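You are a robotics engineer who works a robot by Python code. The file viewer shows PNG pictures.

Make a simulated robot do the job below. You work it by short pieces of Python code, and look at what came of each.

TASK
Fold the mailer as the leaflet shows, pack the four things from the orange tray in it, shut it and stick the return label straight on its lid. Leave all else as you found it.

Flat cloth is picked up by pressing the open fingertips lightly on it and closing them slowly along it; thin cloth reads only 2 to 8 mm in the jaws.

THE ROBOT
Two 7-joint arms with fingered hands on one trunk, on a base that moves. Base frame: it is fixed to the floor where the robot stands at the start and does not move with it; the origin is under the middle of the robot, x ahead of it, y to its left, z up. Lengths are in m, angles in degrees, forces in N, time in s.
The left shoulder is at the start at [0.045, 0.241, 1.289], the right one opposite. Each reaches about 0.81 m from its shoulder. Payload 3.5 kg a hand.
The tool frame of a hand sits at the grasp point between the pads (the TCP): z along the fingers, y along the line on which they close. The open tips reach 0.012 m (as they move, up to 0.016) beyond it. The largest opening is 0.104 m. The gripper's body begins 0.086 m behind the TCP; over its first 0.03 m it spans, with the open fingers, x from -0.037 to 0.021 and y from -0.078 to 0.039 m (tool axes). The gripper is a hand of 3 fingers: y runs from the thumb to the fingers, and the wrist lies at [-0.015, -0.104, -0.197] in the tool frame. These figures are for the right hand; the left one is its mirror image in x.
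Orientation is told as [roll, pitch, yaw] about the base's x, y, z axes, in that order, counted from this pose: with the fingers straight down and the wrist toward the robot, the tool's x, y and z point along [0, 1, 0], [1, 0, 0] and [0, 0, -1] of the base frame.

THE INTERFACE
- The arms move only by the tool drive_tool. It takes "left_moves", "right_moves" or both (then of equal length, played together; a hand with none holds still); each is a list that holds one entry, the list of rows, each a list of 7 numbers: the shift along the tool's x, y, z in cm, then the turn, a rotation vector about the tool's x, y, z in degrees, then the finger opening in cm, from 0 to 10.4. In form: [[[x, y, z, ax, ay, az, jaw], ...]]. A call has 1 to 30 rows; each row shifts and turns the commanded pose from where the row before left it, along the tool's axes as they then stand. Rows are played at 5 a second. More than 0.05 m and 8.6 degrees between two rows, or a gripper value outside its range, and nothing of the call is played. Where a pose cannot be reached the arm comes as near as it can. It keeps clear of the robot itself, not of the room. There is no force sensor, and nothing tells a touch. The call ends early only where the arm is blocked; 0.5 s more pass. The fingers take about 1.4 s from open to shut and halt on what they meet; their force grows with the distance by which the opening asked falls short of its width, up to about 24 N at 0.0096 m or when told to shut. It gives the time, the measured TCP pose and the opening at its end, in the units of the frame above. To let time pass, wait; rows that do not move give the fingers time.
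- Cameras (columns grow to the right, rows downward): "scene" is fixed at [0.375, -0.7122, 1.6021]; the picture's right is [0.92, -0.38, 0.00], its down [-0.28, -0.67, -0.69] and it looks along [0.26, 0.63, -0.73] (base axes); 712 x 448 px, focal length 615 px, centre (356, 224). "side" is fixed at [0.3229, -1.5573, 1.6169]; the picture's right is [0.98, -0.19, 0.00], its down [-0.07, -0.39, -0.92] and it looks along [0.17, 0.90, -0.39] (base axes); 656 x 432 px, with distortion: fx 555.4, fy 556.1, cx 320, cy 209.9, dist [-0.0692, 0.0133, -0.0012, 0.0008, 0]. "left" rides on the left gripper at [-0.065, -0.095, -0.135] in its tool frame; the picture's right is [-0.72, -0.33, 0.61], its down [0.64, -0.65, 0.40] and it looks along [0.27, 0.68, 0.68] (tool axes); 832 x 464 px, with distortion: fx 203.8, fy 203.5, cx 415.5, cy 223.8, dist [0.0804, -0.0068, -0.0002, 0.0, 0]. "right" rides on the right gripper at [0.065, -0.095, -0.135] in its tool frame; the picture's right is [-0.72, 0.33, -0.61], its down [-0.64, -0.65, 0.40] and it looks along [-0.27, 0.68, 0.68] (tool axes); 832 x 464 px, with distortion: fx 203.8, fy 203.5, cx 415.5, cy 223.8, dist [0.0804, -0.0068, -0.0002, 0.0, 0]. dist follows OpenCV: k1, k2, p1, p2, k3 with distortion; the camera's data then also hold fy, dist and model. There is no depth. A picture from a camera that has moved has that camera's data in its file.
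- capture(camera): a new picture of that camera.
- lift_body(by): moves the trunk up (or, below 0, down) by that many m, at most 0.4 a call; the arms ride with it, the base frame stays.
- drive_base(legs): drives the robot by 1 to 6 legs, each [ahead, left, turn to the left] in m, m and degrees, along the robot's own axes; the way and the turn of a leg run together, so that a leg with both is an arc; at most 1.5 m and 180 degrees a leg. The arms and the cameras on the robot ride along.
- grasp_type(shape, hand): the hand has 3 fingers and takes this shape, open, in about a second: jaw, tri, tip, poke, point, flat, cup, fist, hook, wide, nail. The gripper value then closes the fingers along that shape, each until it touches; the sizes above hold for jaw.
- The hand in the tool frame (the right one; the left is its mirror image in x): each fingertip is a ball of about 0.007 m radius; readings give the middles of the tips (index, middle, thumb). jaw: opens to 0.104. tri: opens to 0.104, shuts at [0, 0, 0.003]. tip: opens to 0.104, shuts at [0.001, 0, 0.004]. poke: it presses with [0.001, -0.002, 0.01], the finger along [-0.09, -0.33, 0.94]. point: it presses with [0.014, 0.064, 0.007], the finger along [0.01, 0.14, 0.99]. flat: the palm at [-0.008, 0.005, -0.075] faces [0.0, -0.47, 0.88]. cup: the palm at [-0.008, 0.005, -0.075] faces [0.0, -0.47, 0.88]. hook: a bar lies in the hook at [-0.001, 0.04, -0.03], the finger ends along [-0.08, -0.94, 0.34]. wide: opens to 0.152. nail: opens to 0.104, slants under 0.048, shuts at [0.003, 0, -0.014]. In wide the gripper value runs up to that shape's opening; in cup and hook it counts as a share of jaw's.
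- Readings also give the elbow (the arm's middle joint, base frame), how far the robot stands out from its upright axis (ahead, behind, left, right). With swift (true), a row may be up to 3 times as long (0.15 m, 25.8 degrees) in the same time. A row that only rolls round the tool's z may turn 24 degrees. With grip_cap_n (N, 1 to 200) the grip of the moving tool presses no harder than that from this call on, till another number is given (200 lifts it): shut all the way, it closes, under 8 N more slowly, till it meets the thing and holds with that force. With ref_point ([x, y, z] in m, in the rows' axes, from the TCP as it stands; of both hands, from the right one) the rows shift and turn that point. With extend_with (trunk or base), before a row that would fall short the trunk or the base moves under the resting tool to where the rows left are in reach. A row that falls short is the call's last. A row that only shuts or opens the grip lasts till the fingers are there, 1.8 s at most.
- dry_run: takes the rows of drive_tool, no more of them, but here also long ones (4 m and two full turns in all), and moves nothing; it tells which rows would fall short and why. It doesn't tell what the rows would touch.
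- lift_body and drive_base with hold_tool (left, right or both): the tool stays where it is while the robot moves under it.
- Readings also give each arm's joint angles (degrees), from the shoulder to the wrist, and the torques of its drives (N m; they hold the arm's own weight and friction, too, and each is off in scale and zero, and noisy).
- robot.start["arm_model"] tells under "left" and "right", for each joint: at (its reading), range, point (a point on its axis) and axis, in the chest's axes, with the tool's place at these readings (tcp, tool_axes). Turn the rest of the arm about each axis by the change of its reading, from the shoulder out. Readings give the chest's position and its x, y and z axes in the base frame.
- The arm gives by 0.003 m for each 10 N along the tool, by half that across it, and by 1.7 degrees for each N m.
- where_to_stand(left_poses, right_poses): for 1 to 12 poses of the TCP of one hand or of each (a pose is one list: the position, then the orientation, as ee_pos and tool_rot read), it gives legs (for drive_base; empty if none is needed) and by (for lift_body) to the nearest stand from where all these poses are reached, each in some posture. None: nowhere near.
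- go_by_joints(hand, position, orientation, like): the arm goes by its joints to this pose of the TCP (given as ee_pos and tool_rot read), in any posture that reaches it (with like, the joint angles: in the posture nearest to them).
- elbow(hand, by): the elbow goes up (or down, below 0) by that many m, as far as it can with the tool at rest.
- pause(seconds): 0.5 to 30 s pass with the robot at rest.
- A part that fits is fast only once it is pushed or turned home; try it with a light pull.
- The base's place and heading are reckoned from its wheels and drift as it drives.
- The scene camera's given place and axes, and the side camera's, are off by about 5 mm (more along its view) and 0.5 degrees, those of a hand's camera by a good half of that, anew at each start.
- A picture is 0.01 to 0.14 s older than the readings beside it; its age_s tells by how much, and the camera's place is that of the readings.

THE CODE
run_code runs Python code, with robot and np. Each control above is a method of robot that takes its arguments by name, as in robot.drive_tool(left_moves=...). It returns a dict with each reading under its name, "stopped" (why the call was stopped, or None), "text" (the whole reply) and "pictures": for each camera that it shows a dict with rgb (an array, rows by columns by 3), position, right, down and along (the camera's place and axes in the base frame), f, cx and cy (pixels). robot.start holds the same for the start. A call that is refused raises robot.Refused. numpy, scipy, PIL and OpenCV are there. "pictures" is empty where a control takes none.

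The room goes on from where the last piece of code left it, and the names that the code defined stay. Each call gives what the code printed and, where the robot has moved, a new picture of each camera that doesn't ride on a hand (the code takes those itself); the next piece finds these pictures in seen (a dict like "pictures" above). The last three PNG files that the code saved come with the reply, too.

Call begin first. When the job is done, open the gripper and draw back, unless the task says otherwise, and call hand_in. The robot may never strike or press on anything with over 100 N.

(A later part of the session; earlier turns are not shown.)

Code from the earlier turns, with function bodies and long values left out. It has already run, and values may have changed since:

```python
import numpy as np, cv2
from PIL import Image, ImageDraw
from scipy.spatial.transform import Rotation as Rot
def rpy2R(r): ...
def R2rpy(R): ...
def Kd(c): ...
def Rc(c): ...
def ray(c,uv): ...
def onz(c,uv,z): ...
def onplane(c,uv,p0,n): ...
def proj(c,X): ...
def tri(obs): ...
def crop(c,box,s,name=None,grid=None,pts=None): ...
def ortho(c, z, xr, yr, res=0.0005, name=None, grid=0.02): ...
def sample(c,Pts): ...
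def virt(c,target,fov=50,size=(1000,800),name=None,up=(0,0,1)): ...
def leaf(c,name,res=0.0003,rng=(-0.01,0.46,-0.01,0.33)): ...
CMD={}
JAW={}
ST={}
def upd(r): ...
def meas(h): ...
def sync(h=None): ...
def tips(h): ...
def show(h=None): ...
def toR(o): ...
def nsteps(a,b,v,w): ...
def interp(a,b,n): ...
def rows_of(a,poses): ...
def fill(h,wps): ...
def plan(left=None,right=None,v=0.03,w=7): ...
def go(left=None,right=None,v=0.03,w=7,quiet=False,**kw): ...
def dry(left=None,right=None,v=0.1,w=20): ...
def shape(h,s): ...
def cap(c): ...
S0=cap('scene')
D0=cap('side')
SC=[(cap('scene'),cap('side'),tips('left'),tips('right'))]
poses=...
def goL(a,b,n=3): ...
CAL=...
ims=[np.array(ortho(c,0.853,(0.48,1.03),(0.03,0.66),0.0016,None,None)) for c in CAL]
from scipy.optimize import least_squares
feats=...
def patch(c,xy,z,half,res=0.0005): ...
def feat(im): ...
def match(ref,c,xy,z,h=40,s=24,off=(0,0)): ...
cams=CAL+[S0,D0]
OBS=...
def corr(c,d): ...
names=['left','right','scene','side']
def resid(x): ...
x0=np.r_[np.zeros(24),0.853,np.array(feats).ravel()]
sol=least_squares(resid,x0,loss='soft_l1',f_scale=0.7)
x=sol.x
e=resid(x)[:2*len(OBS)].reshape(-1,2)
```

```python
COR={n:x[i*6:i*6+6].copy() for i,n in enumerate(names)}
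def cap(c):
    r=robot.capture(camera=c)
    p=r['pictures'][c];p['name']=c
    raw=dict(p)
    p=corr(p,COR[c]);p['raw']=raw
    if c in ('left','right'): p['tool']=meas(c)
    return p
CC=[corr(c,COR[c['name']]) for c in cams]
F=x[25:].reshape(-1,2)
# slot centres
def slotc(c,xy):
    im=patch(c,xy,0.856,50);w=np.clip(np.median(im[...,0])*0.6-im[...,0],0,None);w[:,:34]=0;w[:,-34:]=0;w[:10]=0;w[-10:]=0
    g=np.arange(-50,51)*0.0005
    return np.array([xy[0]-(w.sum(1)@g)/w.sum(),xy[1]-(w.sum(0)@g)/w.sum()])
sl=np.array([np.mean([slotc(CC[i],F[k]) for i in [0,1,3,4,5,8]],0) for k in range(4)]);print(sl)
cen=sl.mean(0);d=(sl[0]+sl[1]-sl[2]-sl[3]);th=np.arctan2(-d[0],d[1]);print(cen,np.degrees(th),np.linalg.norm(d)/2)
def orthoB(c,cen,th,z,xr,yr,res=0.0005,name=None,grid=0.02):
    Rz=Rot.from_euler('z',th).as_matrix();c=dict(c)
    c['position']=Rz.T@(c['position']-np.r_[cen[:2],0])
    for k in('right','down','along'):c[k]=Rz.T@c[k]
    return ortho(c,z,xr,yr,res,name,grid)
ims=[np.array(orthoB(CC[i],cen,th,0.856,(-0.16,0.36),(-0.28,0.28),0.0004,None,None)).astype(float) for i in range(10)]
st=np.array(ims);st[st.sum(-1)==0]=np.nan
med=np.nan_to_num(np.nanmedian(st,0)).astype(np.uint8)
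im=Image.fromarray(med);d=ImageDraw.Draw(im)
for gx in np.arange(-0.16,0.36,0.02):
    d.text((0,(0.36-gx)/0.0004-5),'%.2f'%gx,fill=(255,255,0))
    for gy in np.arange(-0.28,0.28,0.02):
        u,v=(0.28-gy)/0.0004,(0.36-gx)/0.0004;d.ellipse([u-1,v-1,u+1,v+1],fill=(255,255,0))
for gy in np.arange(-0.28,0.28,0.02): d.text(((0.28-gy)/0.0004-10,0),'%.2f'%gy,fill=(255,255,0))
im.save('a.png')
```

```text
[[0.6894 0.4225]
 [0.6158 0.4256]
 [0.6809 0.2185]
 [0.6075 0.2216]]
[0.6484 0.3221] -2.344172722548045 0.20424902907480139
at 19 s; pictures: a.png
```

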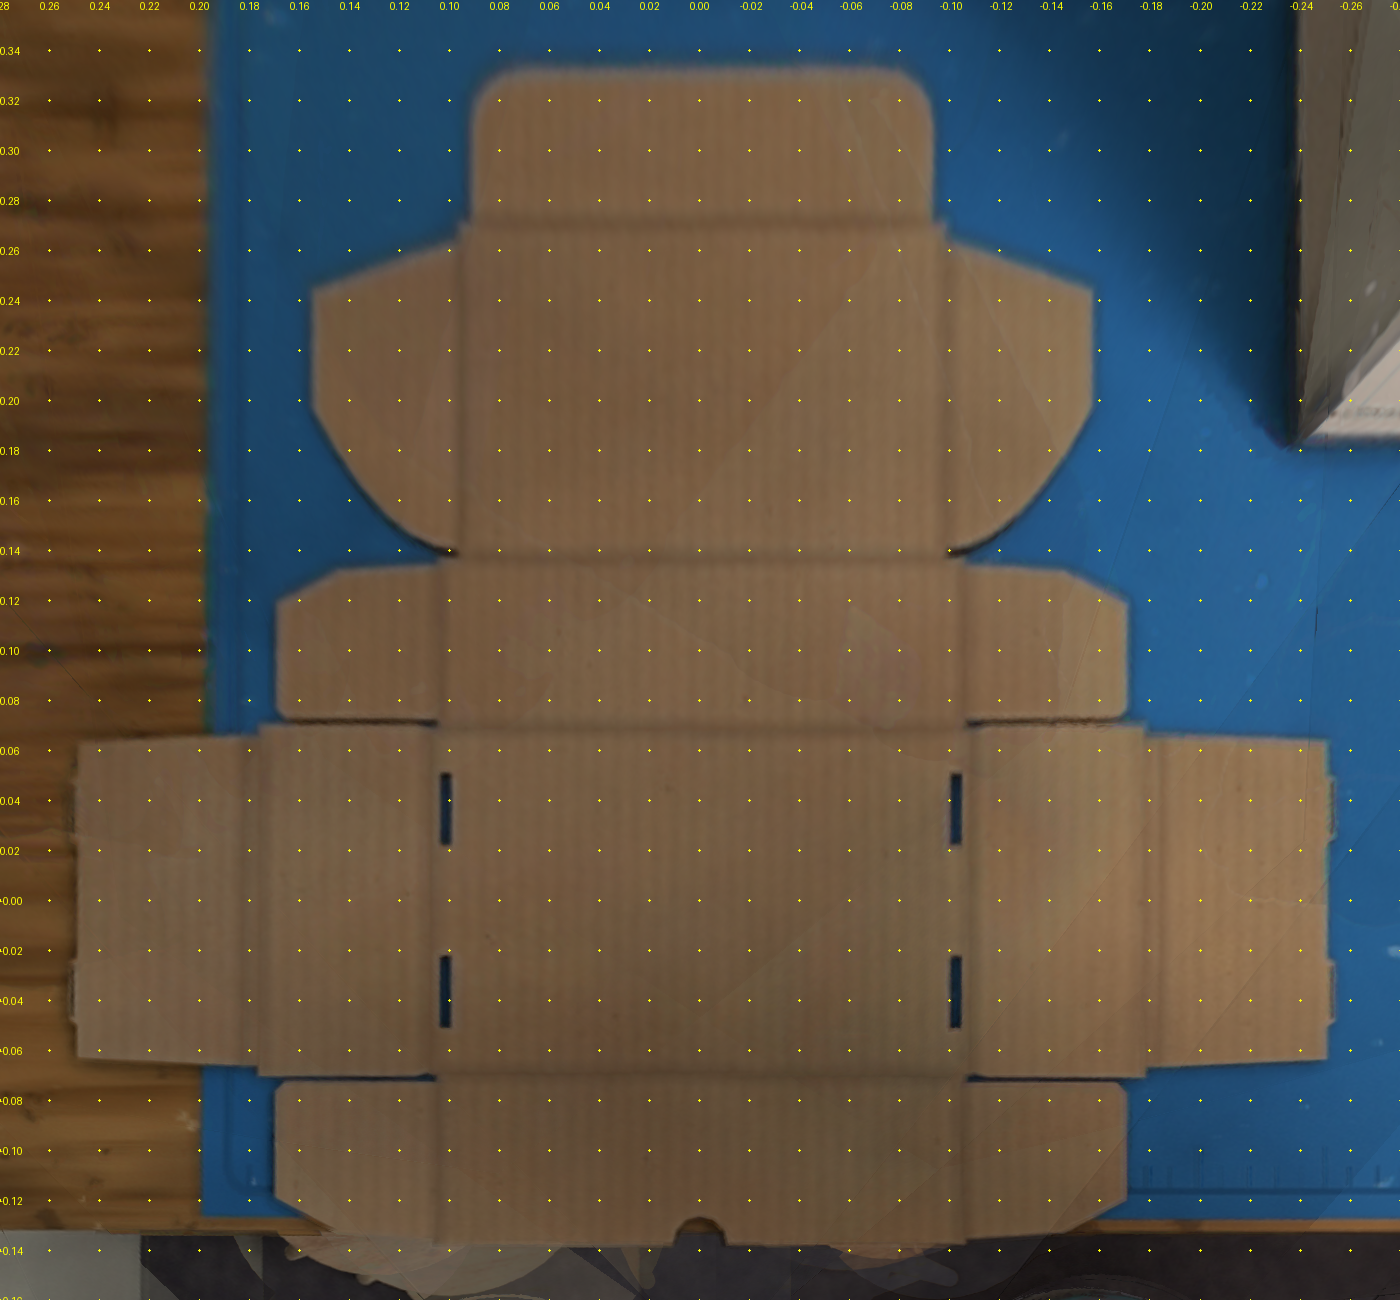

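```python
BC=cen.copy();BT=th
Sx=cap('scene')
pc=Sx['position']+Sx['along']*0.5
Rt=np.array([Sx['along'],Sx['right'],Sx['down']]).T
Rt=Rot.from_matrix(Rt).as_matrix()
pt=pc+Rt[:,2]*0.06+Rt[:,1]*0.02
print(pt,R2rpy(Rt),np.linalg.det(Rt))
r=dry(right=[([0.55,-0.05,1.15],[0,0,0]),(pt,Rt)])
```

```text
[ 0.5122 -0.4541  1.1951] [-47.1172  -0.174  -22.4811] 1.0000000000000007
every row is in reach
right fingertips at the last pose, as now bent (base frame): [[0.516, -0.455, 1.188], [0.509, -0.463, 1.203], [0.511, -0.456, 1.196]]
at 19 s; pictures: scene, side
```

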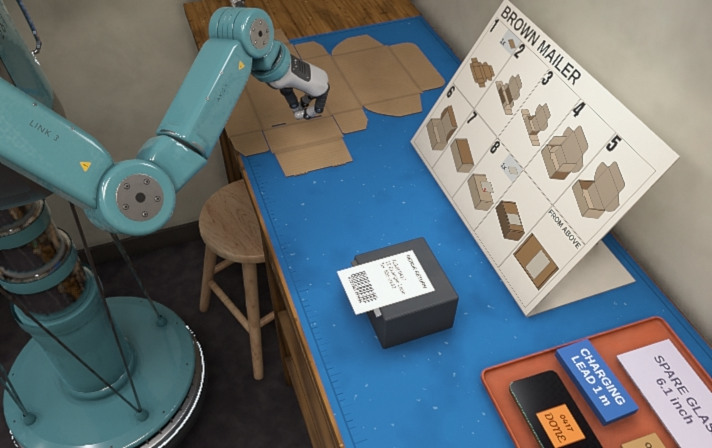

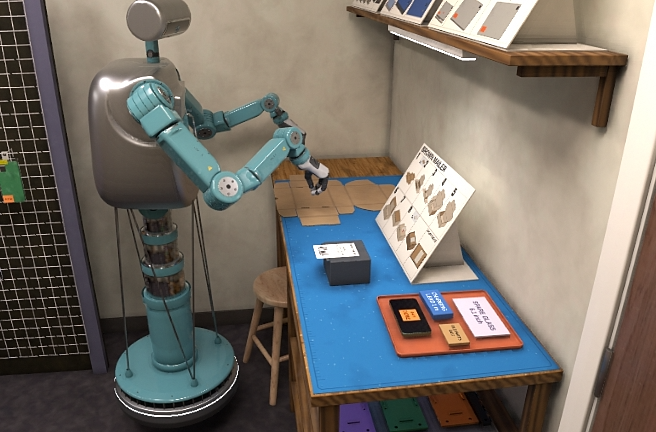

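```python
go(right=[([0.55,-0.05,1.15],[0,0,0]),(pt,Rt)],v=0.045,w=8)
def prof(label):
    c=cap('scene');p,R=meas('right');res=0.0005
    Y,Z=np.meshgrid(np.arange(-0.14,0.13,res),np.arange(-0.2,0.03,res))
    im=Image.fromarray(sample(c,(p+Y[...,None]*R[:,1]+Z[...,None]*R[:,2]).reshape(-1,3)).reshape(*Y.shape,3));d=ImageDraw.Draw(im)
    for y in np.arange(-0.14,0.13,0.02):
        d.text(((y+0.14)/res-8,0),'%d'%round(y*100),fill=(255,255,0))
        for z in np.arange(-0.2,0.03,0.02):
            u,v=(y+0.14)/res,(z+0.2)/res;d.ellipse([u-1,v-1,u+1,v+1],fill=(255,255,0))
    for z in np.arange(-0.2,0.03,0.02): d.text((0,(z+0.2)/res-5),'%d'%round(z*100),fill=(255,255,0))
    for t in ST['right_fingertips']:
        u,v=(t[1]+0.14)/res,(t[2]+0.2)/res;d.ellipse([u-14,v-14,u+14,v+14],outline=(255,0,0))
    d.text((300,20),label,fill=(255,255,255));print(label,ST['right_finger_gap'],ST['right_fingertips'])
    return np.array(im)
ims=[]
for j in [0.0,0.02,0.05,0.104]:
    go(right=[(None,None,j)],quiet=True);upd(robot.pause(seconds=0.6));ims.append(prof('jaw %.3f'%j))
shape('right','nail')
for j in [0.104,0.048,0.03,0.015,0.0]:
    go(right=[(None,None,j)],quiet=True);upd(robot.pause(seconds=0.6));ims.append(prof('nail %.3f'%j))
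for s in ['point','poke','flat','tip','hook','cup']:
    shape('right',s);ims.append(prof(s))
Image.fromarray(np.vstack([np.hstack(ims[0:3]),np.hstack(ims[3:6])])).save('a.png')
Image.fromarray(np.vstack([np.hstack(ims[6:9]),np.hstack(ims[9:12])])).save('b.png')
Image.fromarray(np.hstack(ims[12:15])).save('c.png')
```

```text
right pos [ 0.5115 -0.4561  1.196 ] rpy [-47.1, -0.1, -22.7] gap 0.0 err mm [-0.7 -2.   0.9] deg [ 0.   0.1 -0.2] q [51.0, 84.0, -33.3, 98.3, 32.4, -88.8, 11.3] elb [0.1973, -0.3177, 1.2741]
jaw 0.000 0.0 [[0.0057, 0.0022, 0.0041], [-0.0125, -0.0006, 0.0022], [-0.0026, -0.001, 0.001]]
jaw 0.020 0.0208 [[0.0056, 0.0163, 0.0048], [-0.0112, 0.0174, 0.0042], [-0.0005, -0.0178, 0.0028]]
jaw 0.050 0.0496 [[0.0053, 0.0332, 0.0043], [-0.0108, 0.0311, 0.0034], [0.0005, -0.0332, 0.003]]
jaw 0.104 0.0985 [[0.0057, 0.0575, 0.0029], [-0.0116, 0.0588, 0.0041], [0.0001, -0.0583, 0.0022]]
nail 0.104 0.0951 [[0.0008, 0.0557, 0.0029], [-0.0093, -0.0035, -0.0471], [0.0001, -0.0583, 0.0022]]
nail 0.048 0.0483 [[0.001, 0.0308, -0.014], [-0.0093, -0.0035, -0.0471], [0.001, -0.0319, -0.014]]
nail 0.030 0.0295 [[0.0023, 0.0226, -0.0129], [-0.0093, -0.0035, -0.0471], [0.0015, -0.0216, -0.0148]]
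nail 0.015 0.0139 [[0.0027, 0.0151, -0.013], [-0.0086, -0.0036, -0.0468], [0.0012, -0.0154, -0.0151]]
nail 0.000 0.0001 [[0.0037, 0.0026, -0.0139], [-0.0089, -0.0035, -0.0537], [0.0023, -0.0065, -0.0155]]
point 0.0001 [[0.0138, 0.0624, 0.0001], [-0.0101, -0.0072, -0.0552], [0.0182, 0.0331, -0.0279]]
poke 0.0001 [[0.0016, 0.0012, 0.0031], [-0.0097, -0.0028, -0.042], [0.0142, 0.0016, -0.0377]]
flat 0.0958 [[0.0097, 0.0929, -0.0201], [-0.0107, 0.1036, -0.0159], [0.0425, 0.0552, -0.0473]]
tip 0.0958 [[0.0013, 0.0552, 0.003], [-0.0086, -0.0035, -0.0423], [0.0072, -0.0535, 0.004]]
hook 0.0401 [[0.0085, 0.0352, -0.0141], [-0.011, 0.0379, -0.0095], [0.0486, 0.0489, -0.0422]]
cup 0.058 [[0.0193, 0.0965, -0.0256], [-0.0094, 0.1085, -0.0217], [0.0546, 0.0409, -0.0352]]
at 51 s; pictures: scene, side, a.png, b.png, c.png
```

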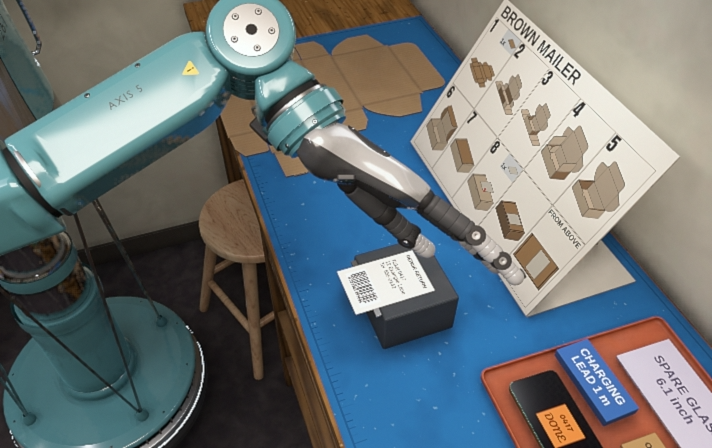

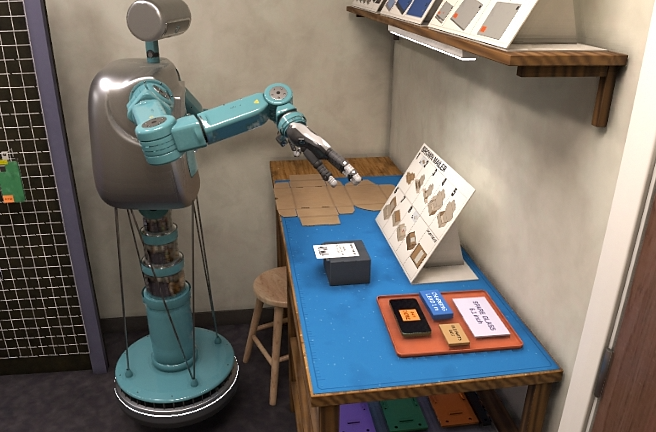

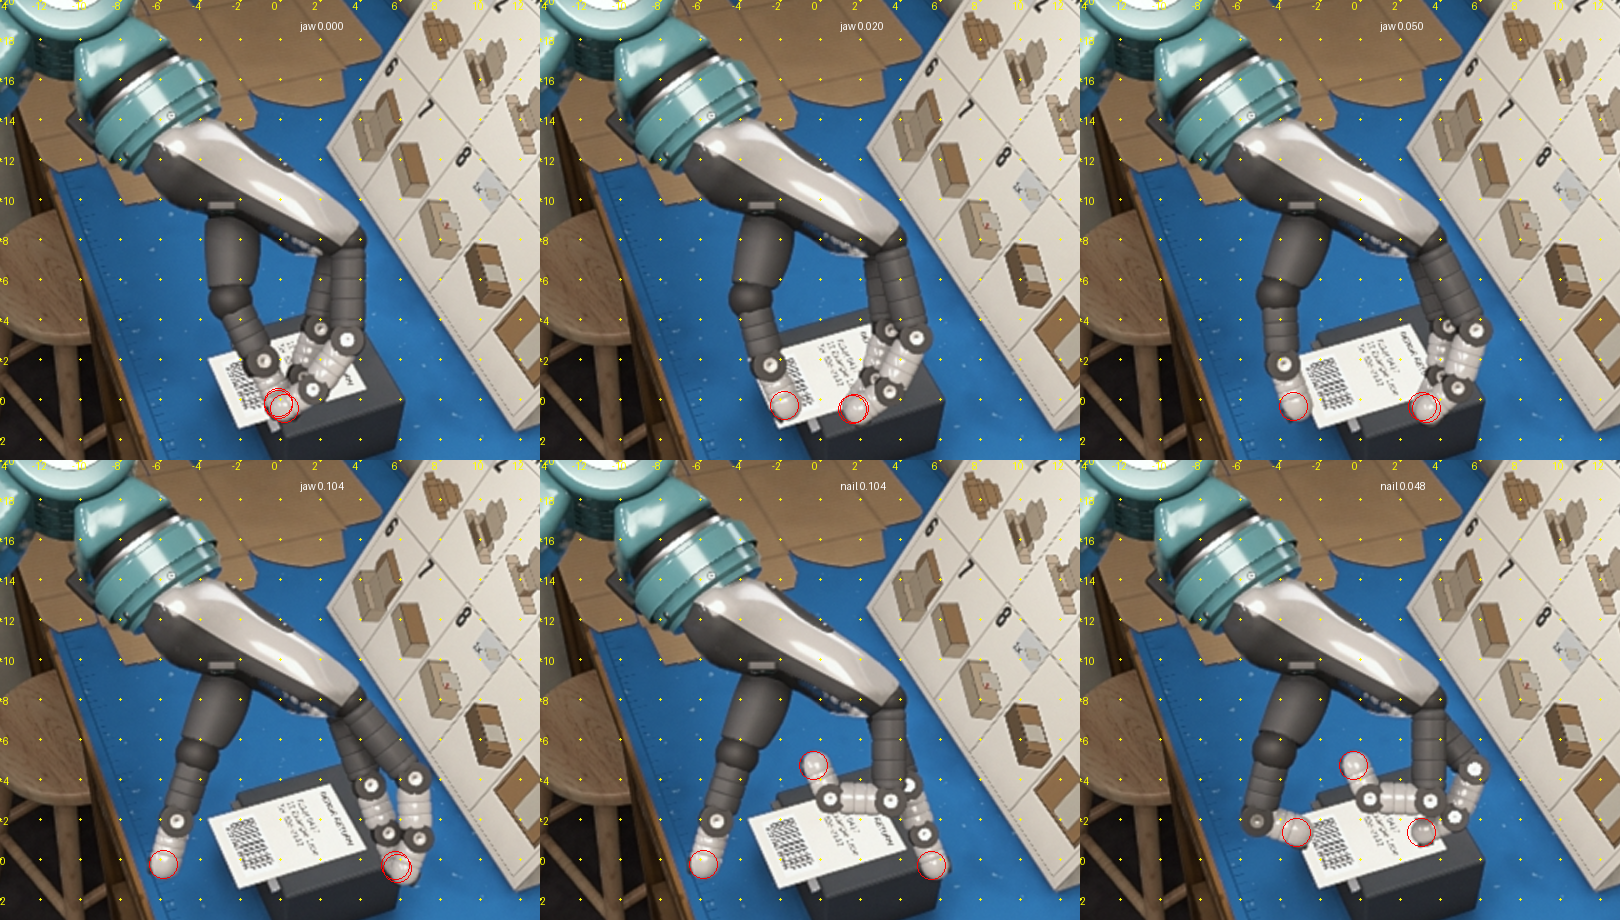

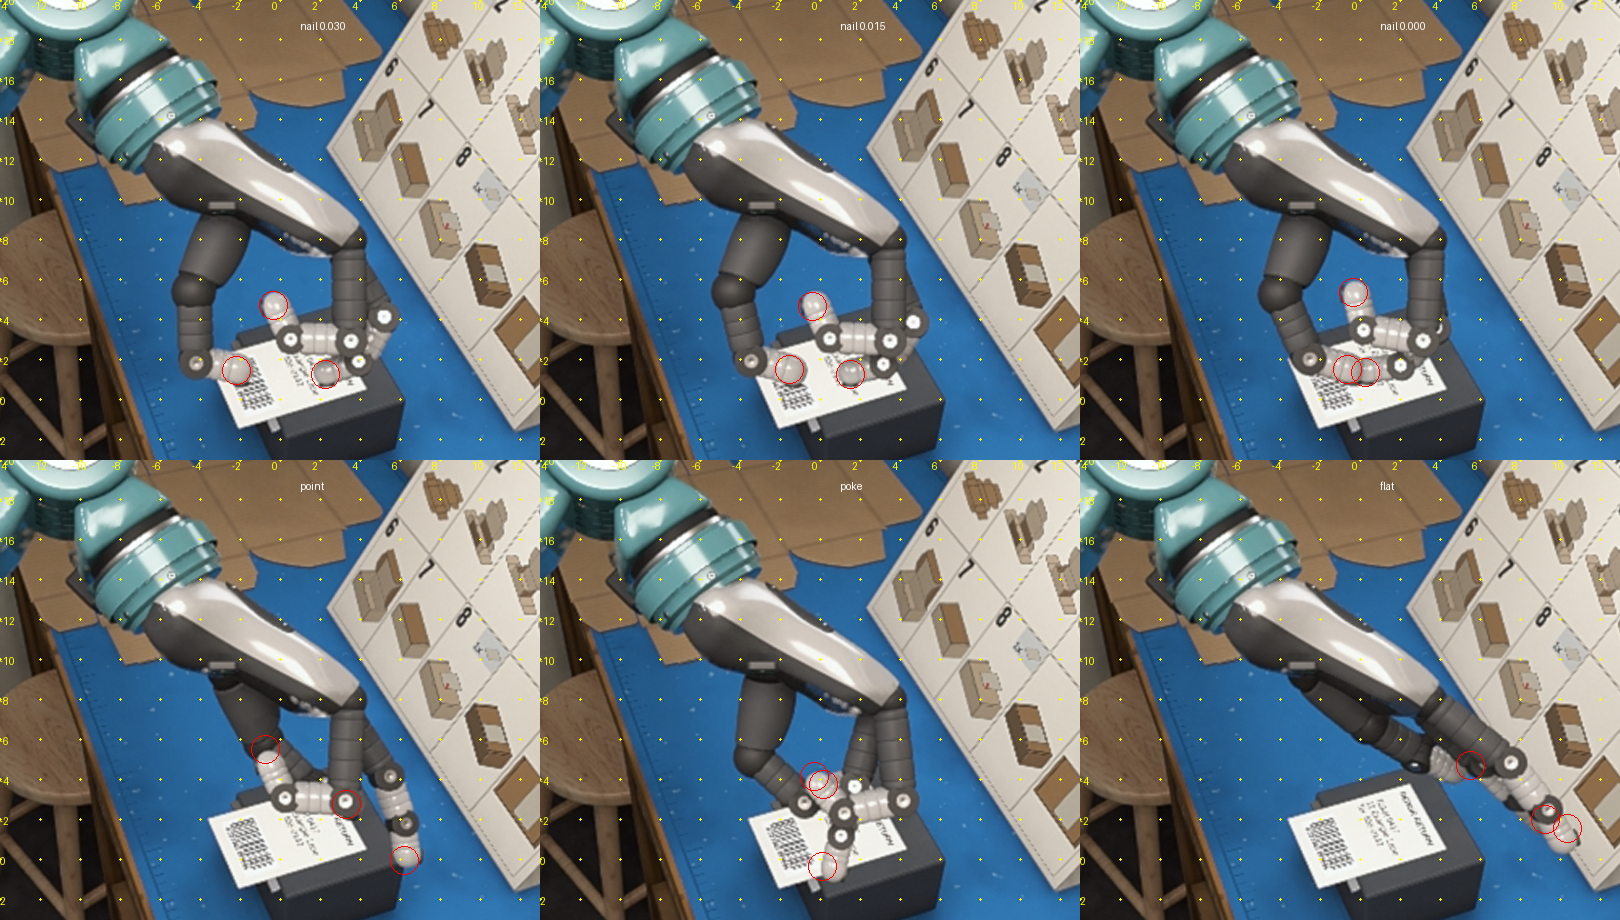

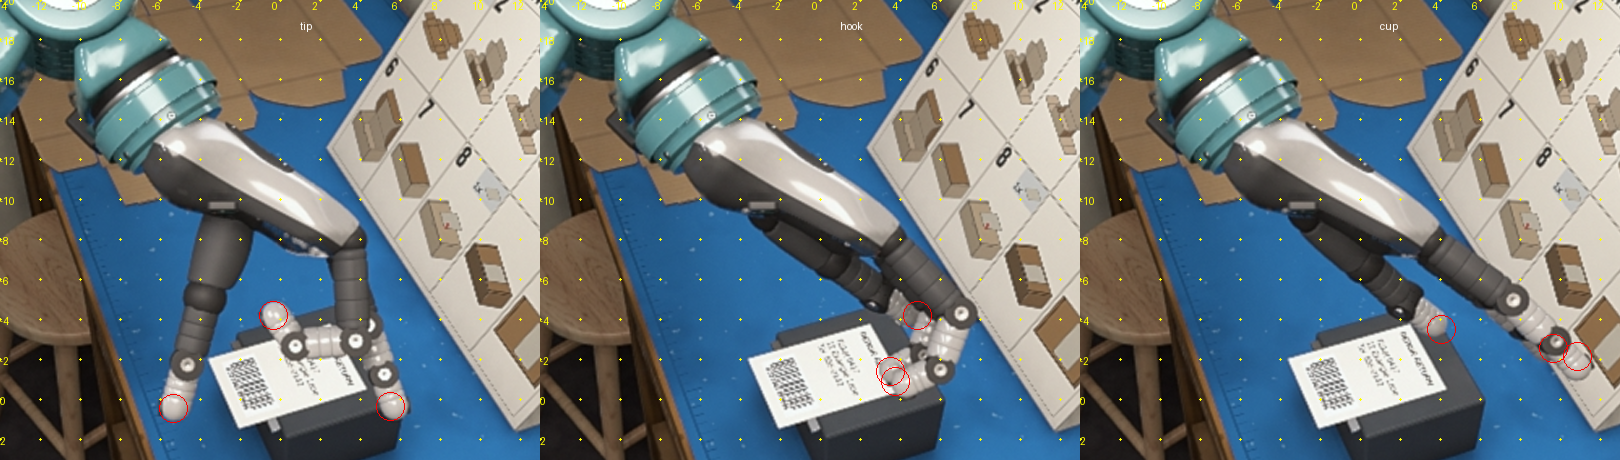

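```python
src4='''
AM=robot.start['arm_model']
def fk(h,q):
    m=AM[h];T=np.eye(4);pts=[];axs=[]
    for i in range(7):
        a=np.array(m['axis'][i]);p=np.array(m['point'][i])
        pts.append(T[:3,:3]@p+T[:3,3]);axs.append(T[:3,:3]@a)
        R=Rot.from_rotvec(a/np.linalg.norm(a)*np.radians(q[i]-m['at'][i])).as_matrix()
        A=np.eye(4);A[:3,:3]=R;A[:3,3]=p-R@p;T=T@A
    C=np.array(ST['chest axes']).T;c=np.array(ST['chest position'])
    return c+C@(T[:3,:3]@m['tcp']+T[:3,3]),C@T[:3,:3]@np.array(m['tool_axes']).T,c+np.array(pts)@C.T,np.array(axs)@C.T
def force(h,t0):
    p,R,pts,axs=fk(h,ST[h+'_joint angles']);J=np.cross(axs,p-pts)
    w=np.array([1,1,1,1.5,4,4,4])
    return -np.linalg.lstsq(J*w[:,None],(np.array(ST[h+'_joint torques'])-t0)*w,rcond=None)[0]
def tq(h): return np.array(ST[h+'_joint torques'])
def B(u,v,z=0.0):
    c,s=np.cos(BT),np.sin(BT);return np.array([BC[0]+c*u-s*v,BC[1]+s*u+c*v,ZB+z])
def toB(p):
    p=np.array(p,float);c,s=np.cos(BT),np.sin(BT);dx=p[...,0]-BC[0];dy=p[...,1]-BC[1]
    return np.stack([c*dx+s*dy,-s*dx+c*dy,p[...,2]-ZB],-1)
def RB(r,p,y): return rpy2R([r,p,y+np.degrees(BT)])
def at(tip,R,off,j=None): return (np.array(tip)-R@np.array(off),R,j)
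def wait(s=0.5): return upd(robot.pause(seconds=s))
'''
open('h2.py','a').write(src4);exec(src4)
ZB=0.856
shape('right','flat')
go(right=[([0.48,-0.1,1.12],[0,0,0]),([0.38,0.10,1.0],[0,-10,15])],v=0.045,w=8)
go(left=[(B(0.0,0.0,0.06),RB(0,0,-70),0.08)],v=0.03)
print(ST['stands out'])
go(left=[(B(0.0,0.0,0.022),)],v=0.015);t0=tq('left')
for z in [0.017,0.014,0.012,0.011,0.010,0.009,0.008]:
    go(left=[(B(0,0,z),)],quiet=True);print(z,np.round(toB(tips('left'))[:,2]*1000-7,1),np.round((meas('left')[0]-CMD['left'][0])*1000,1),np.round(force('left',t0),1))
```

```text
right pos [ 0.473  -0.0834  1.1094] rpy [0.2, -0.9, 1.4] gap 0.0959 err mm [  93.  -183.4  109.4] deg [ -1.1   9.1 -13.6] q [43.7, 84.0, -33.6, 143.9, 60.8, -76.2, 58.2] elb [0.1963, -0.3167, 1.2678]
left pos [0.6482 0.3213 0.9168] rpy [-0.1, 0.1, -72.6] gap 0.079 err mm [-0.2 -0.8  0.8] deg [ 0.1  0.1 -0.3] q [50.1, 16.2, -37.9, 65.2, 64.7, -72.8, -50.2] elb [0.3717, 0.5244, 1.1027]
[0.592, 0.24, 0.383, 0.606]
left pos [0.6484 0.3217 0.8776] rpy [-0.1, 0.1, -72.5] gap 0.079 err mm [-0.  -0.4 -0.4] deg [ 0.1  0.1 -0.2] q [48.5, 14.3, -38.1, 58.8, 64.6, -68.5, -55.5] elb [0.3678, 0.5156, 1.094]
0.017 [8.1 8.4 9.1] [0.4 0.7 2.2] [-0.4  1.   1.4]
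0.014 [3.8 4.1 4.8] [-0.3 -0.5  0.9] [-0.5  0.9  1.3]
0.012 [1.7 2.  2.7] [ 1.2 -0.4  0.8] [-0.3  0.9  1. ]
0.011 [0.7 1.  1.7] [1.2 0.6 0.8] [-0.4  1.   1.3]
0.01 [0.  0.3 1. ] [0.9 0.1 1.1] [-0.2  1.1  1.7]
0.009 [-0.1  0.2  0.9] [0.9 0.  2. ] [-0.5  1.   3. ]
0.008 [-0.2  0.5  0.2] [ 1.1 -0.3  2.6] [-0.2  0.4  4.2]
at 63 s; pictures: scene, side
```

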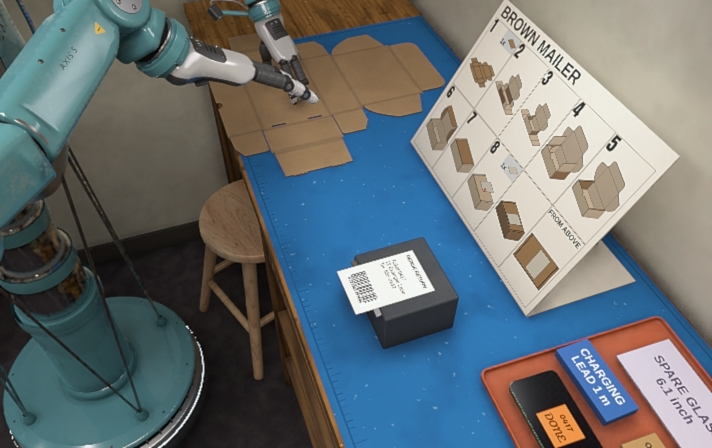

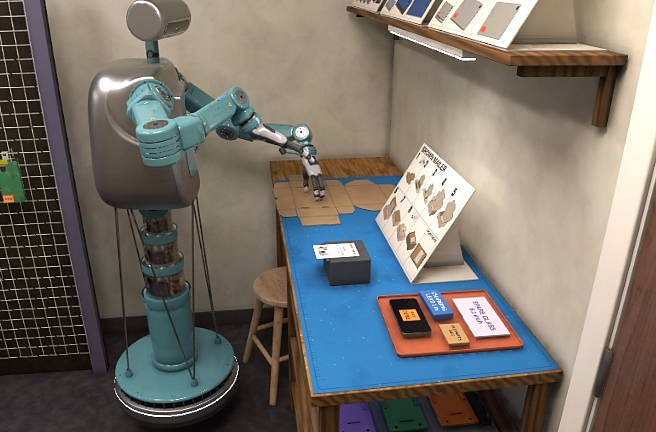

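```python
r=robot.dry_run(right_moves=[[[0,0,0,0,0,0,10.4]]]);print(r['text']);print(tips('right'));print(r.keys())
sync('right')
r=dry(right=[([0.38,0.10,1.0],[0,-10,15])]);print({k:v for k,v in r.items() if k not in('text','pictures')})
```

```text
every row is in reach
right fingertips at the last pose, as now bent (base frame): [[0.568, -0.07, 1.136], [0.578, -0.092, 1.131], [0.528, -0.042, 1.158]]
[[ 0.5678 -0.0709  1.1365]
 [ 0.5787 -0.0922  1.1315]
 [ 0.5278 -0.042   1.1579]]
dict_keys(['stopped', 'text', 'every row is in reach', 'right fingertips at the last pose, as now bent (base frame)', 'pictures'])
right hand would fall short: row 1, 2, 3 (row 1: joint 4 at its end (1 is at the shoulder); short by 0.076 m and 6.0 degrees; the last pose is in reach with the trunk moved by 0.1 m; with extend_with the robot looks for a place from which the rows are in reach)
right fingertips at the last pose, as now bent (base frame): [[0.464, 0.134, 1.041], [0.48, 0.116, 1.038], [0.416, 0.151, 1.056]]
{'stopped': None, 'right hand would fall short': 'row 1, 2, 3 (row 1: joint 4 at its end (1 is at the shoulder); short by 0.076 m and 6.0 degrees; the last pose is in reach with the trunk moved by 0.1 m; with extend_with the robot looks for a place from which the rows are in reach)', 'right fingertips at the last pose, as now bent (base frame)': [[0.464, 0.134, 1.041], [0.48, 0.116, 1.038], [0.416, 0.151, 1.056]]}
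at 63 s; pictures: scene, side
```

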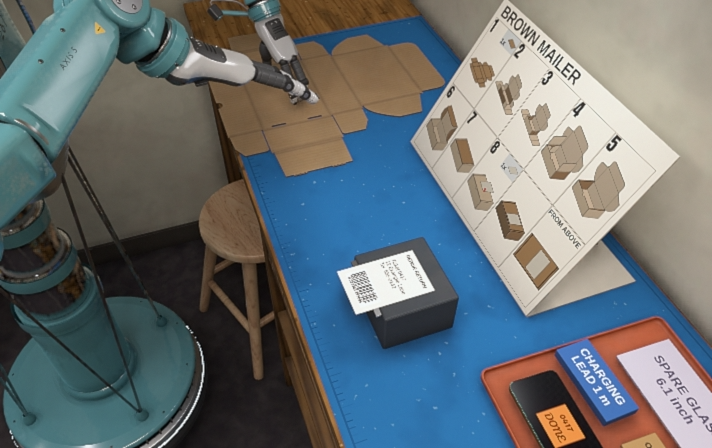

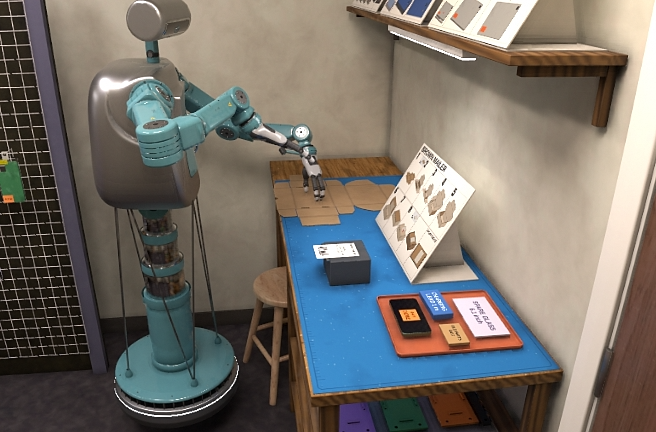

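```python
src5='''
def go(left=None,right=None,v=0.03,w=7,quiet=False,check=True,**kw):
    out=plan(left,right,v,w);n=len(list(out.values())[0])
    for s in range(0,n,30):
        args={h+'_moves':[rows_of(CMD[h],out[h][s:s+30])] for h in out}
        if check:
            d=robot.dry_run(**args)
            if 'every row is in reach' not in d['text']:
                print('NOT RUN (chunk %d of %d rows):'%(s,n),d['text']);raise RuntimeError('reach')
        r=upd(robot.drive_tool(**args,**kw))
        for h in out:
            e=out[h][s:s+30][-1];CMD[h]=(e[0],e[1]);JAW[h]=e[2]
        bad=[h for h in out if np.linalg.norm(meas(h)[0]-CMD[h][0])>0.02]
        extra=[k for k in r if k not in robot.start and 'joints allow' not in k]
        if extra: print({k:r[k] for k in extra})
        if r['stopped'] or bad or 'short' in r['text']:
            print('STOPPED',r['stopped']);print(r['text'])
            for h in out: show(h);sync(h)
            raise RuntimeError('stopped')
    if not quiet:
        for h in out: show(h)
    return r
'''
open('h2.py','a').write(src5);exec(src5)
go(right=[([0.50,0.0,1.0],[0,0,20])])
b0=cap('left')
go(left=[(B(0,0,0.007),)],quiet=True);print(force('left',t0))
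go(left=[(B(-0.03,0,0.007),)],v=0.005);print(force('left',t0),toB(tips('left')))
l=cap('left');orthoB(l,BC,BT,ZB,(-0.2,0.36),(-0.28,0.28),0.0005,'a.png',0.02)
```

```text
right pos [0.5    0.0016 0.9998] rpy [0.1, 0.0, 19.8] gap 0.0959 err mm [ 0.   1.6 -0.2] deg [ 0.1  0.  -0.2] q [38.7, 62.9, -48.8, 134.3, 41.8, -70.2, 44.2] elb [0.2542, -0.2786, 1.17]
[-1.3297  1.3777  6.3276]
left pos [0.6211 0.3228 0.8661] rpy [0.2, -0.5, -72.2] gap 0.0794 err mm [ 2.7 -0.5  3.1] deg [-0.4 -0.3  0.1] q [42.4, 17.7, -38.0, 68.7, 63.3, -67.5, -51.7] elb [0.3424, 0.5342, 1.0721]
[ 1.9552 -0.8586  5.6532] [[-0.017  -0.0469  0.0065]
 [-0.0015 -0.0424  0.0064]
 [-0.0436  0.0443  0.0065]]
at 66 s; pictures: scene, side, a.png
```

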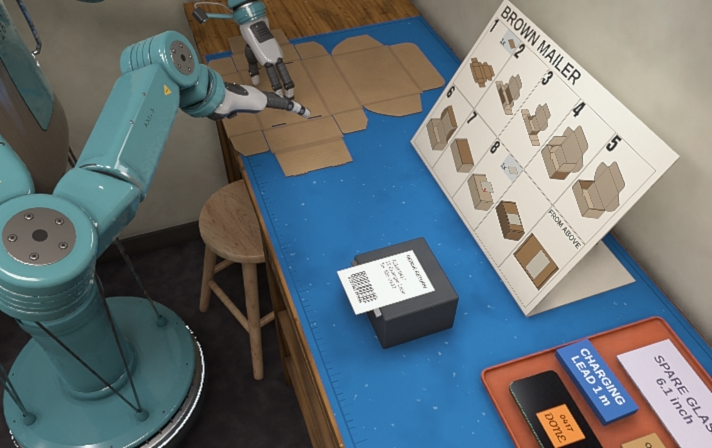

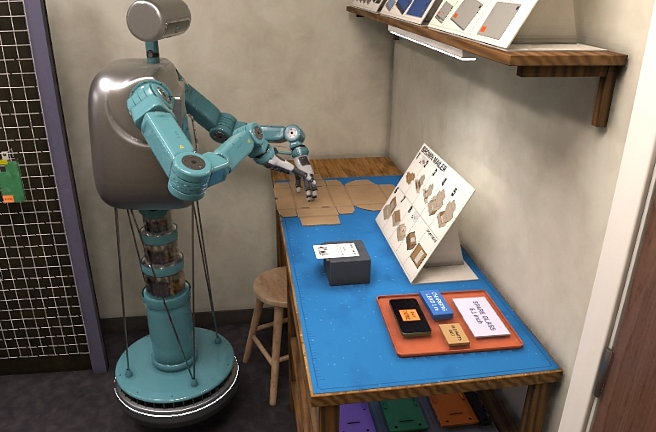

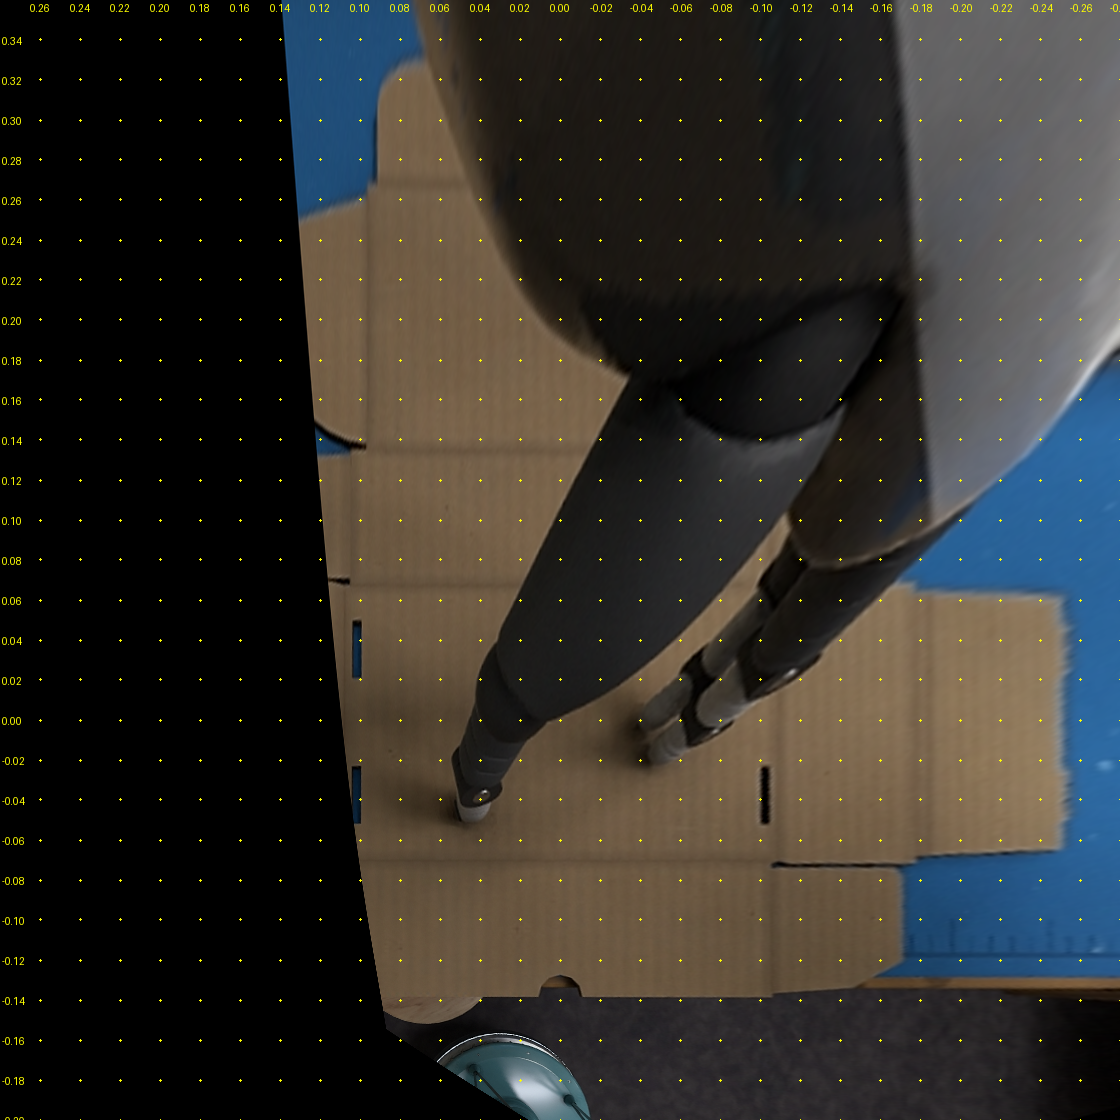

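```python
go(left=[(B(-0.028,0,0.03),),(B(0.025,0.0,0.03),RB(0,0,-75))],v=0.02)
MID=np.array(ST['right_fingertips'][1]);print(MID)
def fw(th,r,v,d=0.009):
    t=np.radians(th);return B(-0.069-r*np.cos(t)-d*np.sin(t),v,-0.001+r*np.sin(t)-d*np.cos(t))
for yaw,pit in [(20,-25),(30,-25),(40,-25),(30,-15)]:
    R=RB(0,pit,yaw);print(yaw,pit)
    dry(right=[at(B(-0.17,-0.08,0.06),R,MID),at(B(-0.16,-0.07,-0.015),R,MID),at(B(-0.139,-0.07,-0.015),R,MID),at(fw(60,0.055,-0.07),R,MID),at(fw(130,0.055,-0.07),R,MID)])
```

```text
left pos [0.6742 0.3212 0.8863] rpy [0.1, 0.0, -77.6] gap 0.079 err mm [0.8 0.2 0.3] deg [ 0.  -0.1 -0.3] q [56.4, 9.1, -37.6, 42.7, 68.0, -70.0, -67.8] elb [0.3959, 0.4873, 1.1226]
[-0.0111  0.1059 -0.0202]
20 -25
right hand would fall short: row 3 (row 3: the arm would meet the robot's body; short by 0.057 m and 5.0 degrees; another posture of the arm reaches the last pose; with extend_with the robot looks for a place from which the rows are in reach)
right fingertips at the last pose, as now bent (base frame): [[0.588, 0.271, 0.903], [0.605, 0.254, 0.902], [0.537, 0.286, 0.906]]
30 -25
every row is in reach
right fingertips at the last pose, as now bent (base frame): [[0.585, 0.268, 0.903], [0.605, 0.254, 0.903], [0.532, 0.273, 0.906]]
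40 -25
every row is in reach
right fingertips at the last pose, as now bent (base frame): [[0.583, 0.265, 0.903], [0.605, 0.254, 0.902], [0.53, 0.26, 0.906]]
30 -15
right hand would fall short: row 3 (row 3: the arm would meet the robot's body; short by 0.013 m and 1.0 degrees; another posture of the arm reaches the last pose; with extend_with the robot looks for a place from which the rows are in reach)
right fingertips at the last pose, as now bent (base frame): [[0.585, 0.268, 0.905], [0.605, 0.254, 0.902], [0.534, 0.274, 0.916]]
at 68 s; pictures: scene, side
```

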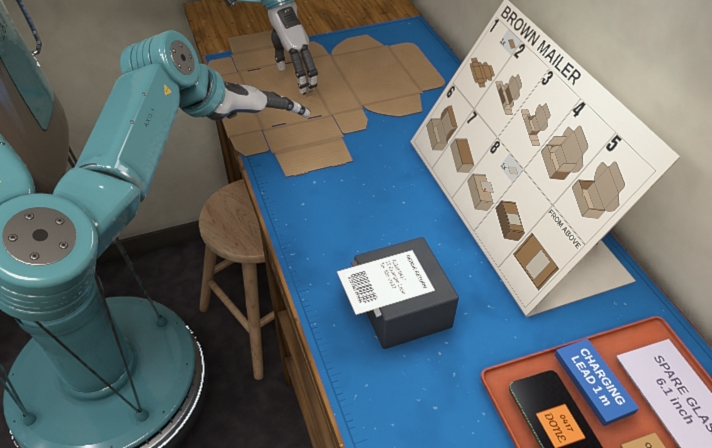

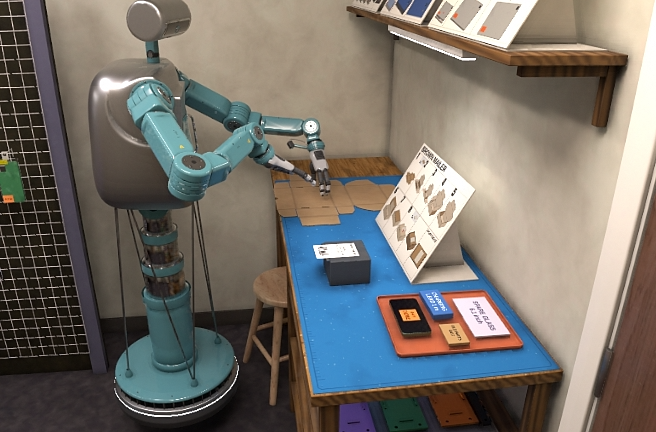

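```python
tL=tq('left')
go(left=[(B(0.025,0,0.005),)],v=0.008);print(force('left',tL))
R=RB(0,-25,35)
go(right=[at(B(-0.17,-0.08,0.06),R,MID),at(B(-0.155,-0.07,-0.014),R,MID)])
MID=np.array(ST['right_fingertips'][1]);print(MID,toB(tips('right')))
go(right=[at(B(-0.140,-0.07,-0.014),R,MID)],v=0.005);print(toB(tips('right')));tR=tq('right')
go(right=[at(B(-0.140,-0.07,-0.004),R,MID),at(B(-0.139,-0.07,0.004),R,MID),at(fw(20,0.062,-0.07),R,MID),at(fw(40,0.055,-0.07),R,MID)],v=0.004);print(toB(tips('right')),force('right',tR))
l=cap('left');rr=cap('right');Image.fromarray(l['rgb']).save('a.png');Image.fromarray(rr['rgb']).save('b.png')
crop(cap('side'),(230,130,400,240),6,'c.png')
```

```text
left pos [0.6744 0.3204 0.8656] rpy [0.3, -0.5, -77.5] gap 0.0784 err mm [ 1.  -0.6  4.6] deg [-0.4 -0.4 -0.2] q [57.0, 6.8, -36.9, 35.4, 68.7, -67.2, -73.2] elb [0.3977, 0.4786, 1.1263]
[-1.8819 -0.4541  8.0824]
right pos [0.4099 0.2212 0.7798] rpy [0.1, -24.9, 32.5] gap 0.0959 err mm [-1.2  0.6  0.9] deg [ 0.   0.1 -0.1] q [4.3, 25.5, -66.6, 99.7, -49.1, -34.5, 72.1] elb [0.1593, -0.1262, 1.0058]
[-0.0111  0.1059 -0.0202] [[-0.1777 -0.0585 -0.013 ]
 [-0.156  -0.0696 -0.0133]
 [-0.2313 -0.0594 -0.0095]]
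right pos [0.4238 0.2205 0.78  ] rpy [0.1, -24.8, 32.6] gap 0.0959 err mm [-2.2  0.5  1.1] deg [-0.   0.2 -0. ] q [6.3, 25.2, -66.3, 98.6, -46.7, -33.7, 71.1] elb [0.1668, -0.1231, 1.0063]
[[-0.1638 -0.0585 -0.0129]
 [-0.143  -0.068  -0.0142]
 [-0.2174 -0.0595 -0.0093]]
right pos [0.4476 0.2197 0.8183] rpy [0.0, -24.6, 32.8] gap 0.0959 err mm [-1.5  0.6 -2.1] deg [-0.2  0.3  0.1] q [12.3, 27.8, -68.3, 106.1, -34.6, -39.5, 63.7] elb [0.1969, -0.1409, 1.015]
[[-0.14   -0.0579  0.0251]
 [-0.1178 -0.0681  0.0229]
 [-0.1936 -0.0591  0.0288]] [-4.733  -2.3281 -2.3566]
at 77 s; pictures: scene, side, a.png, b.png, c.png
```

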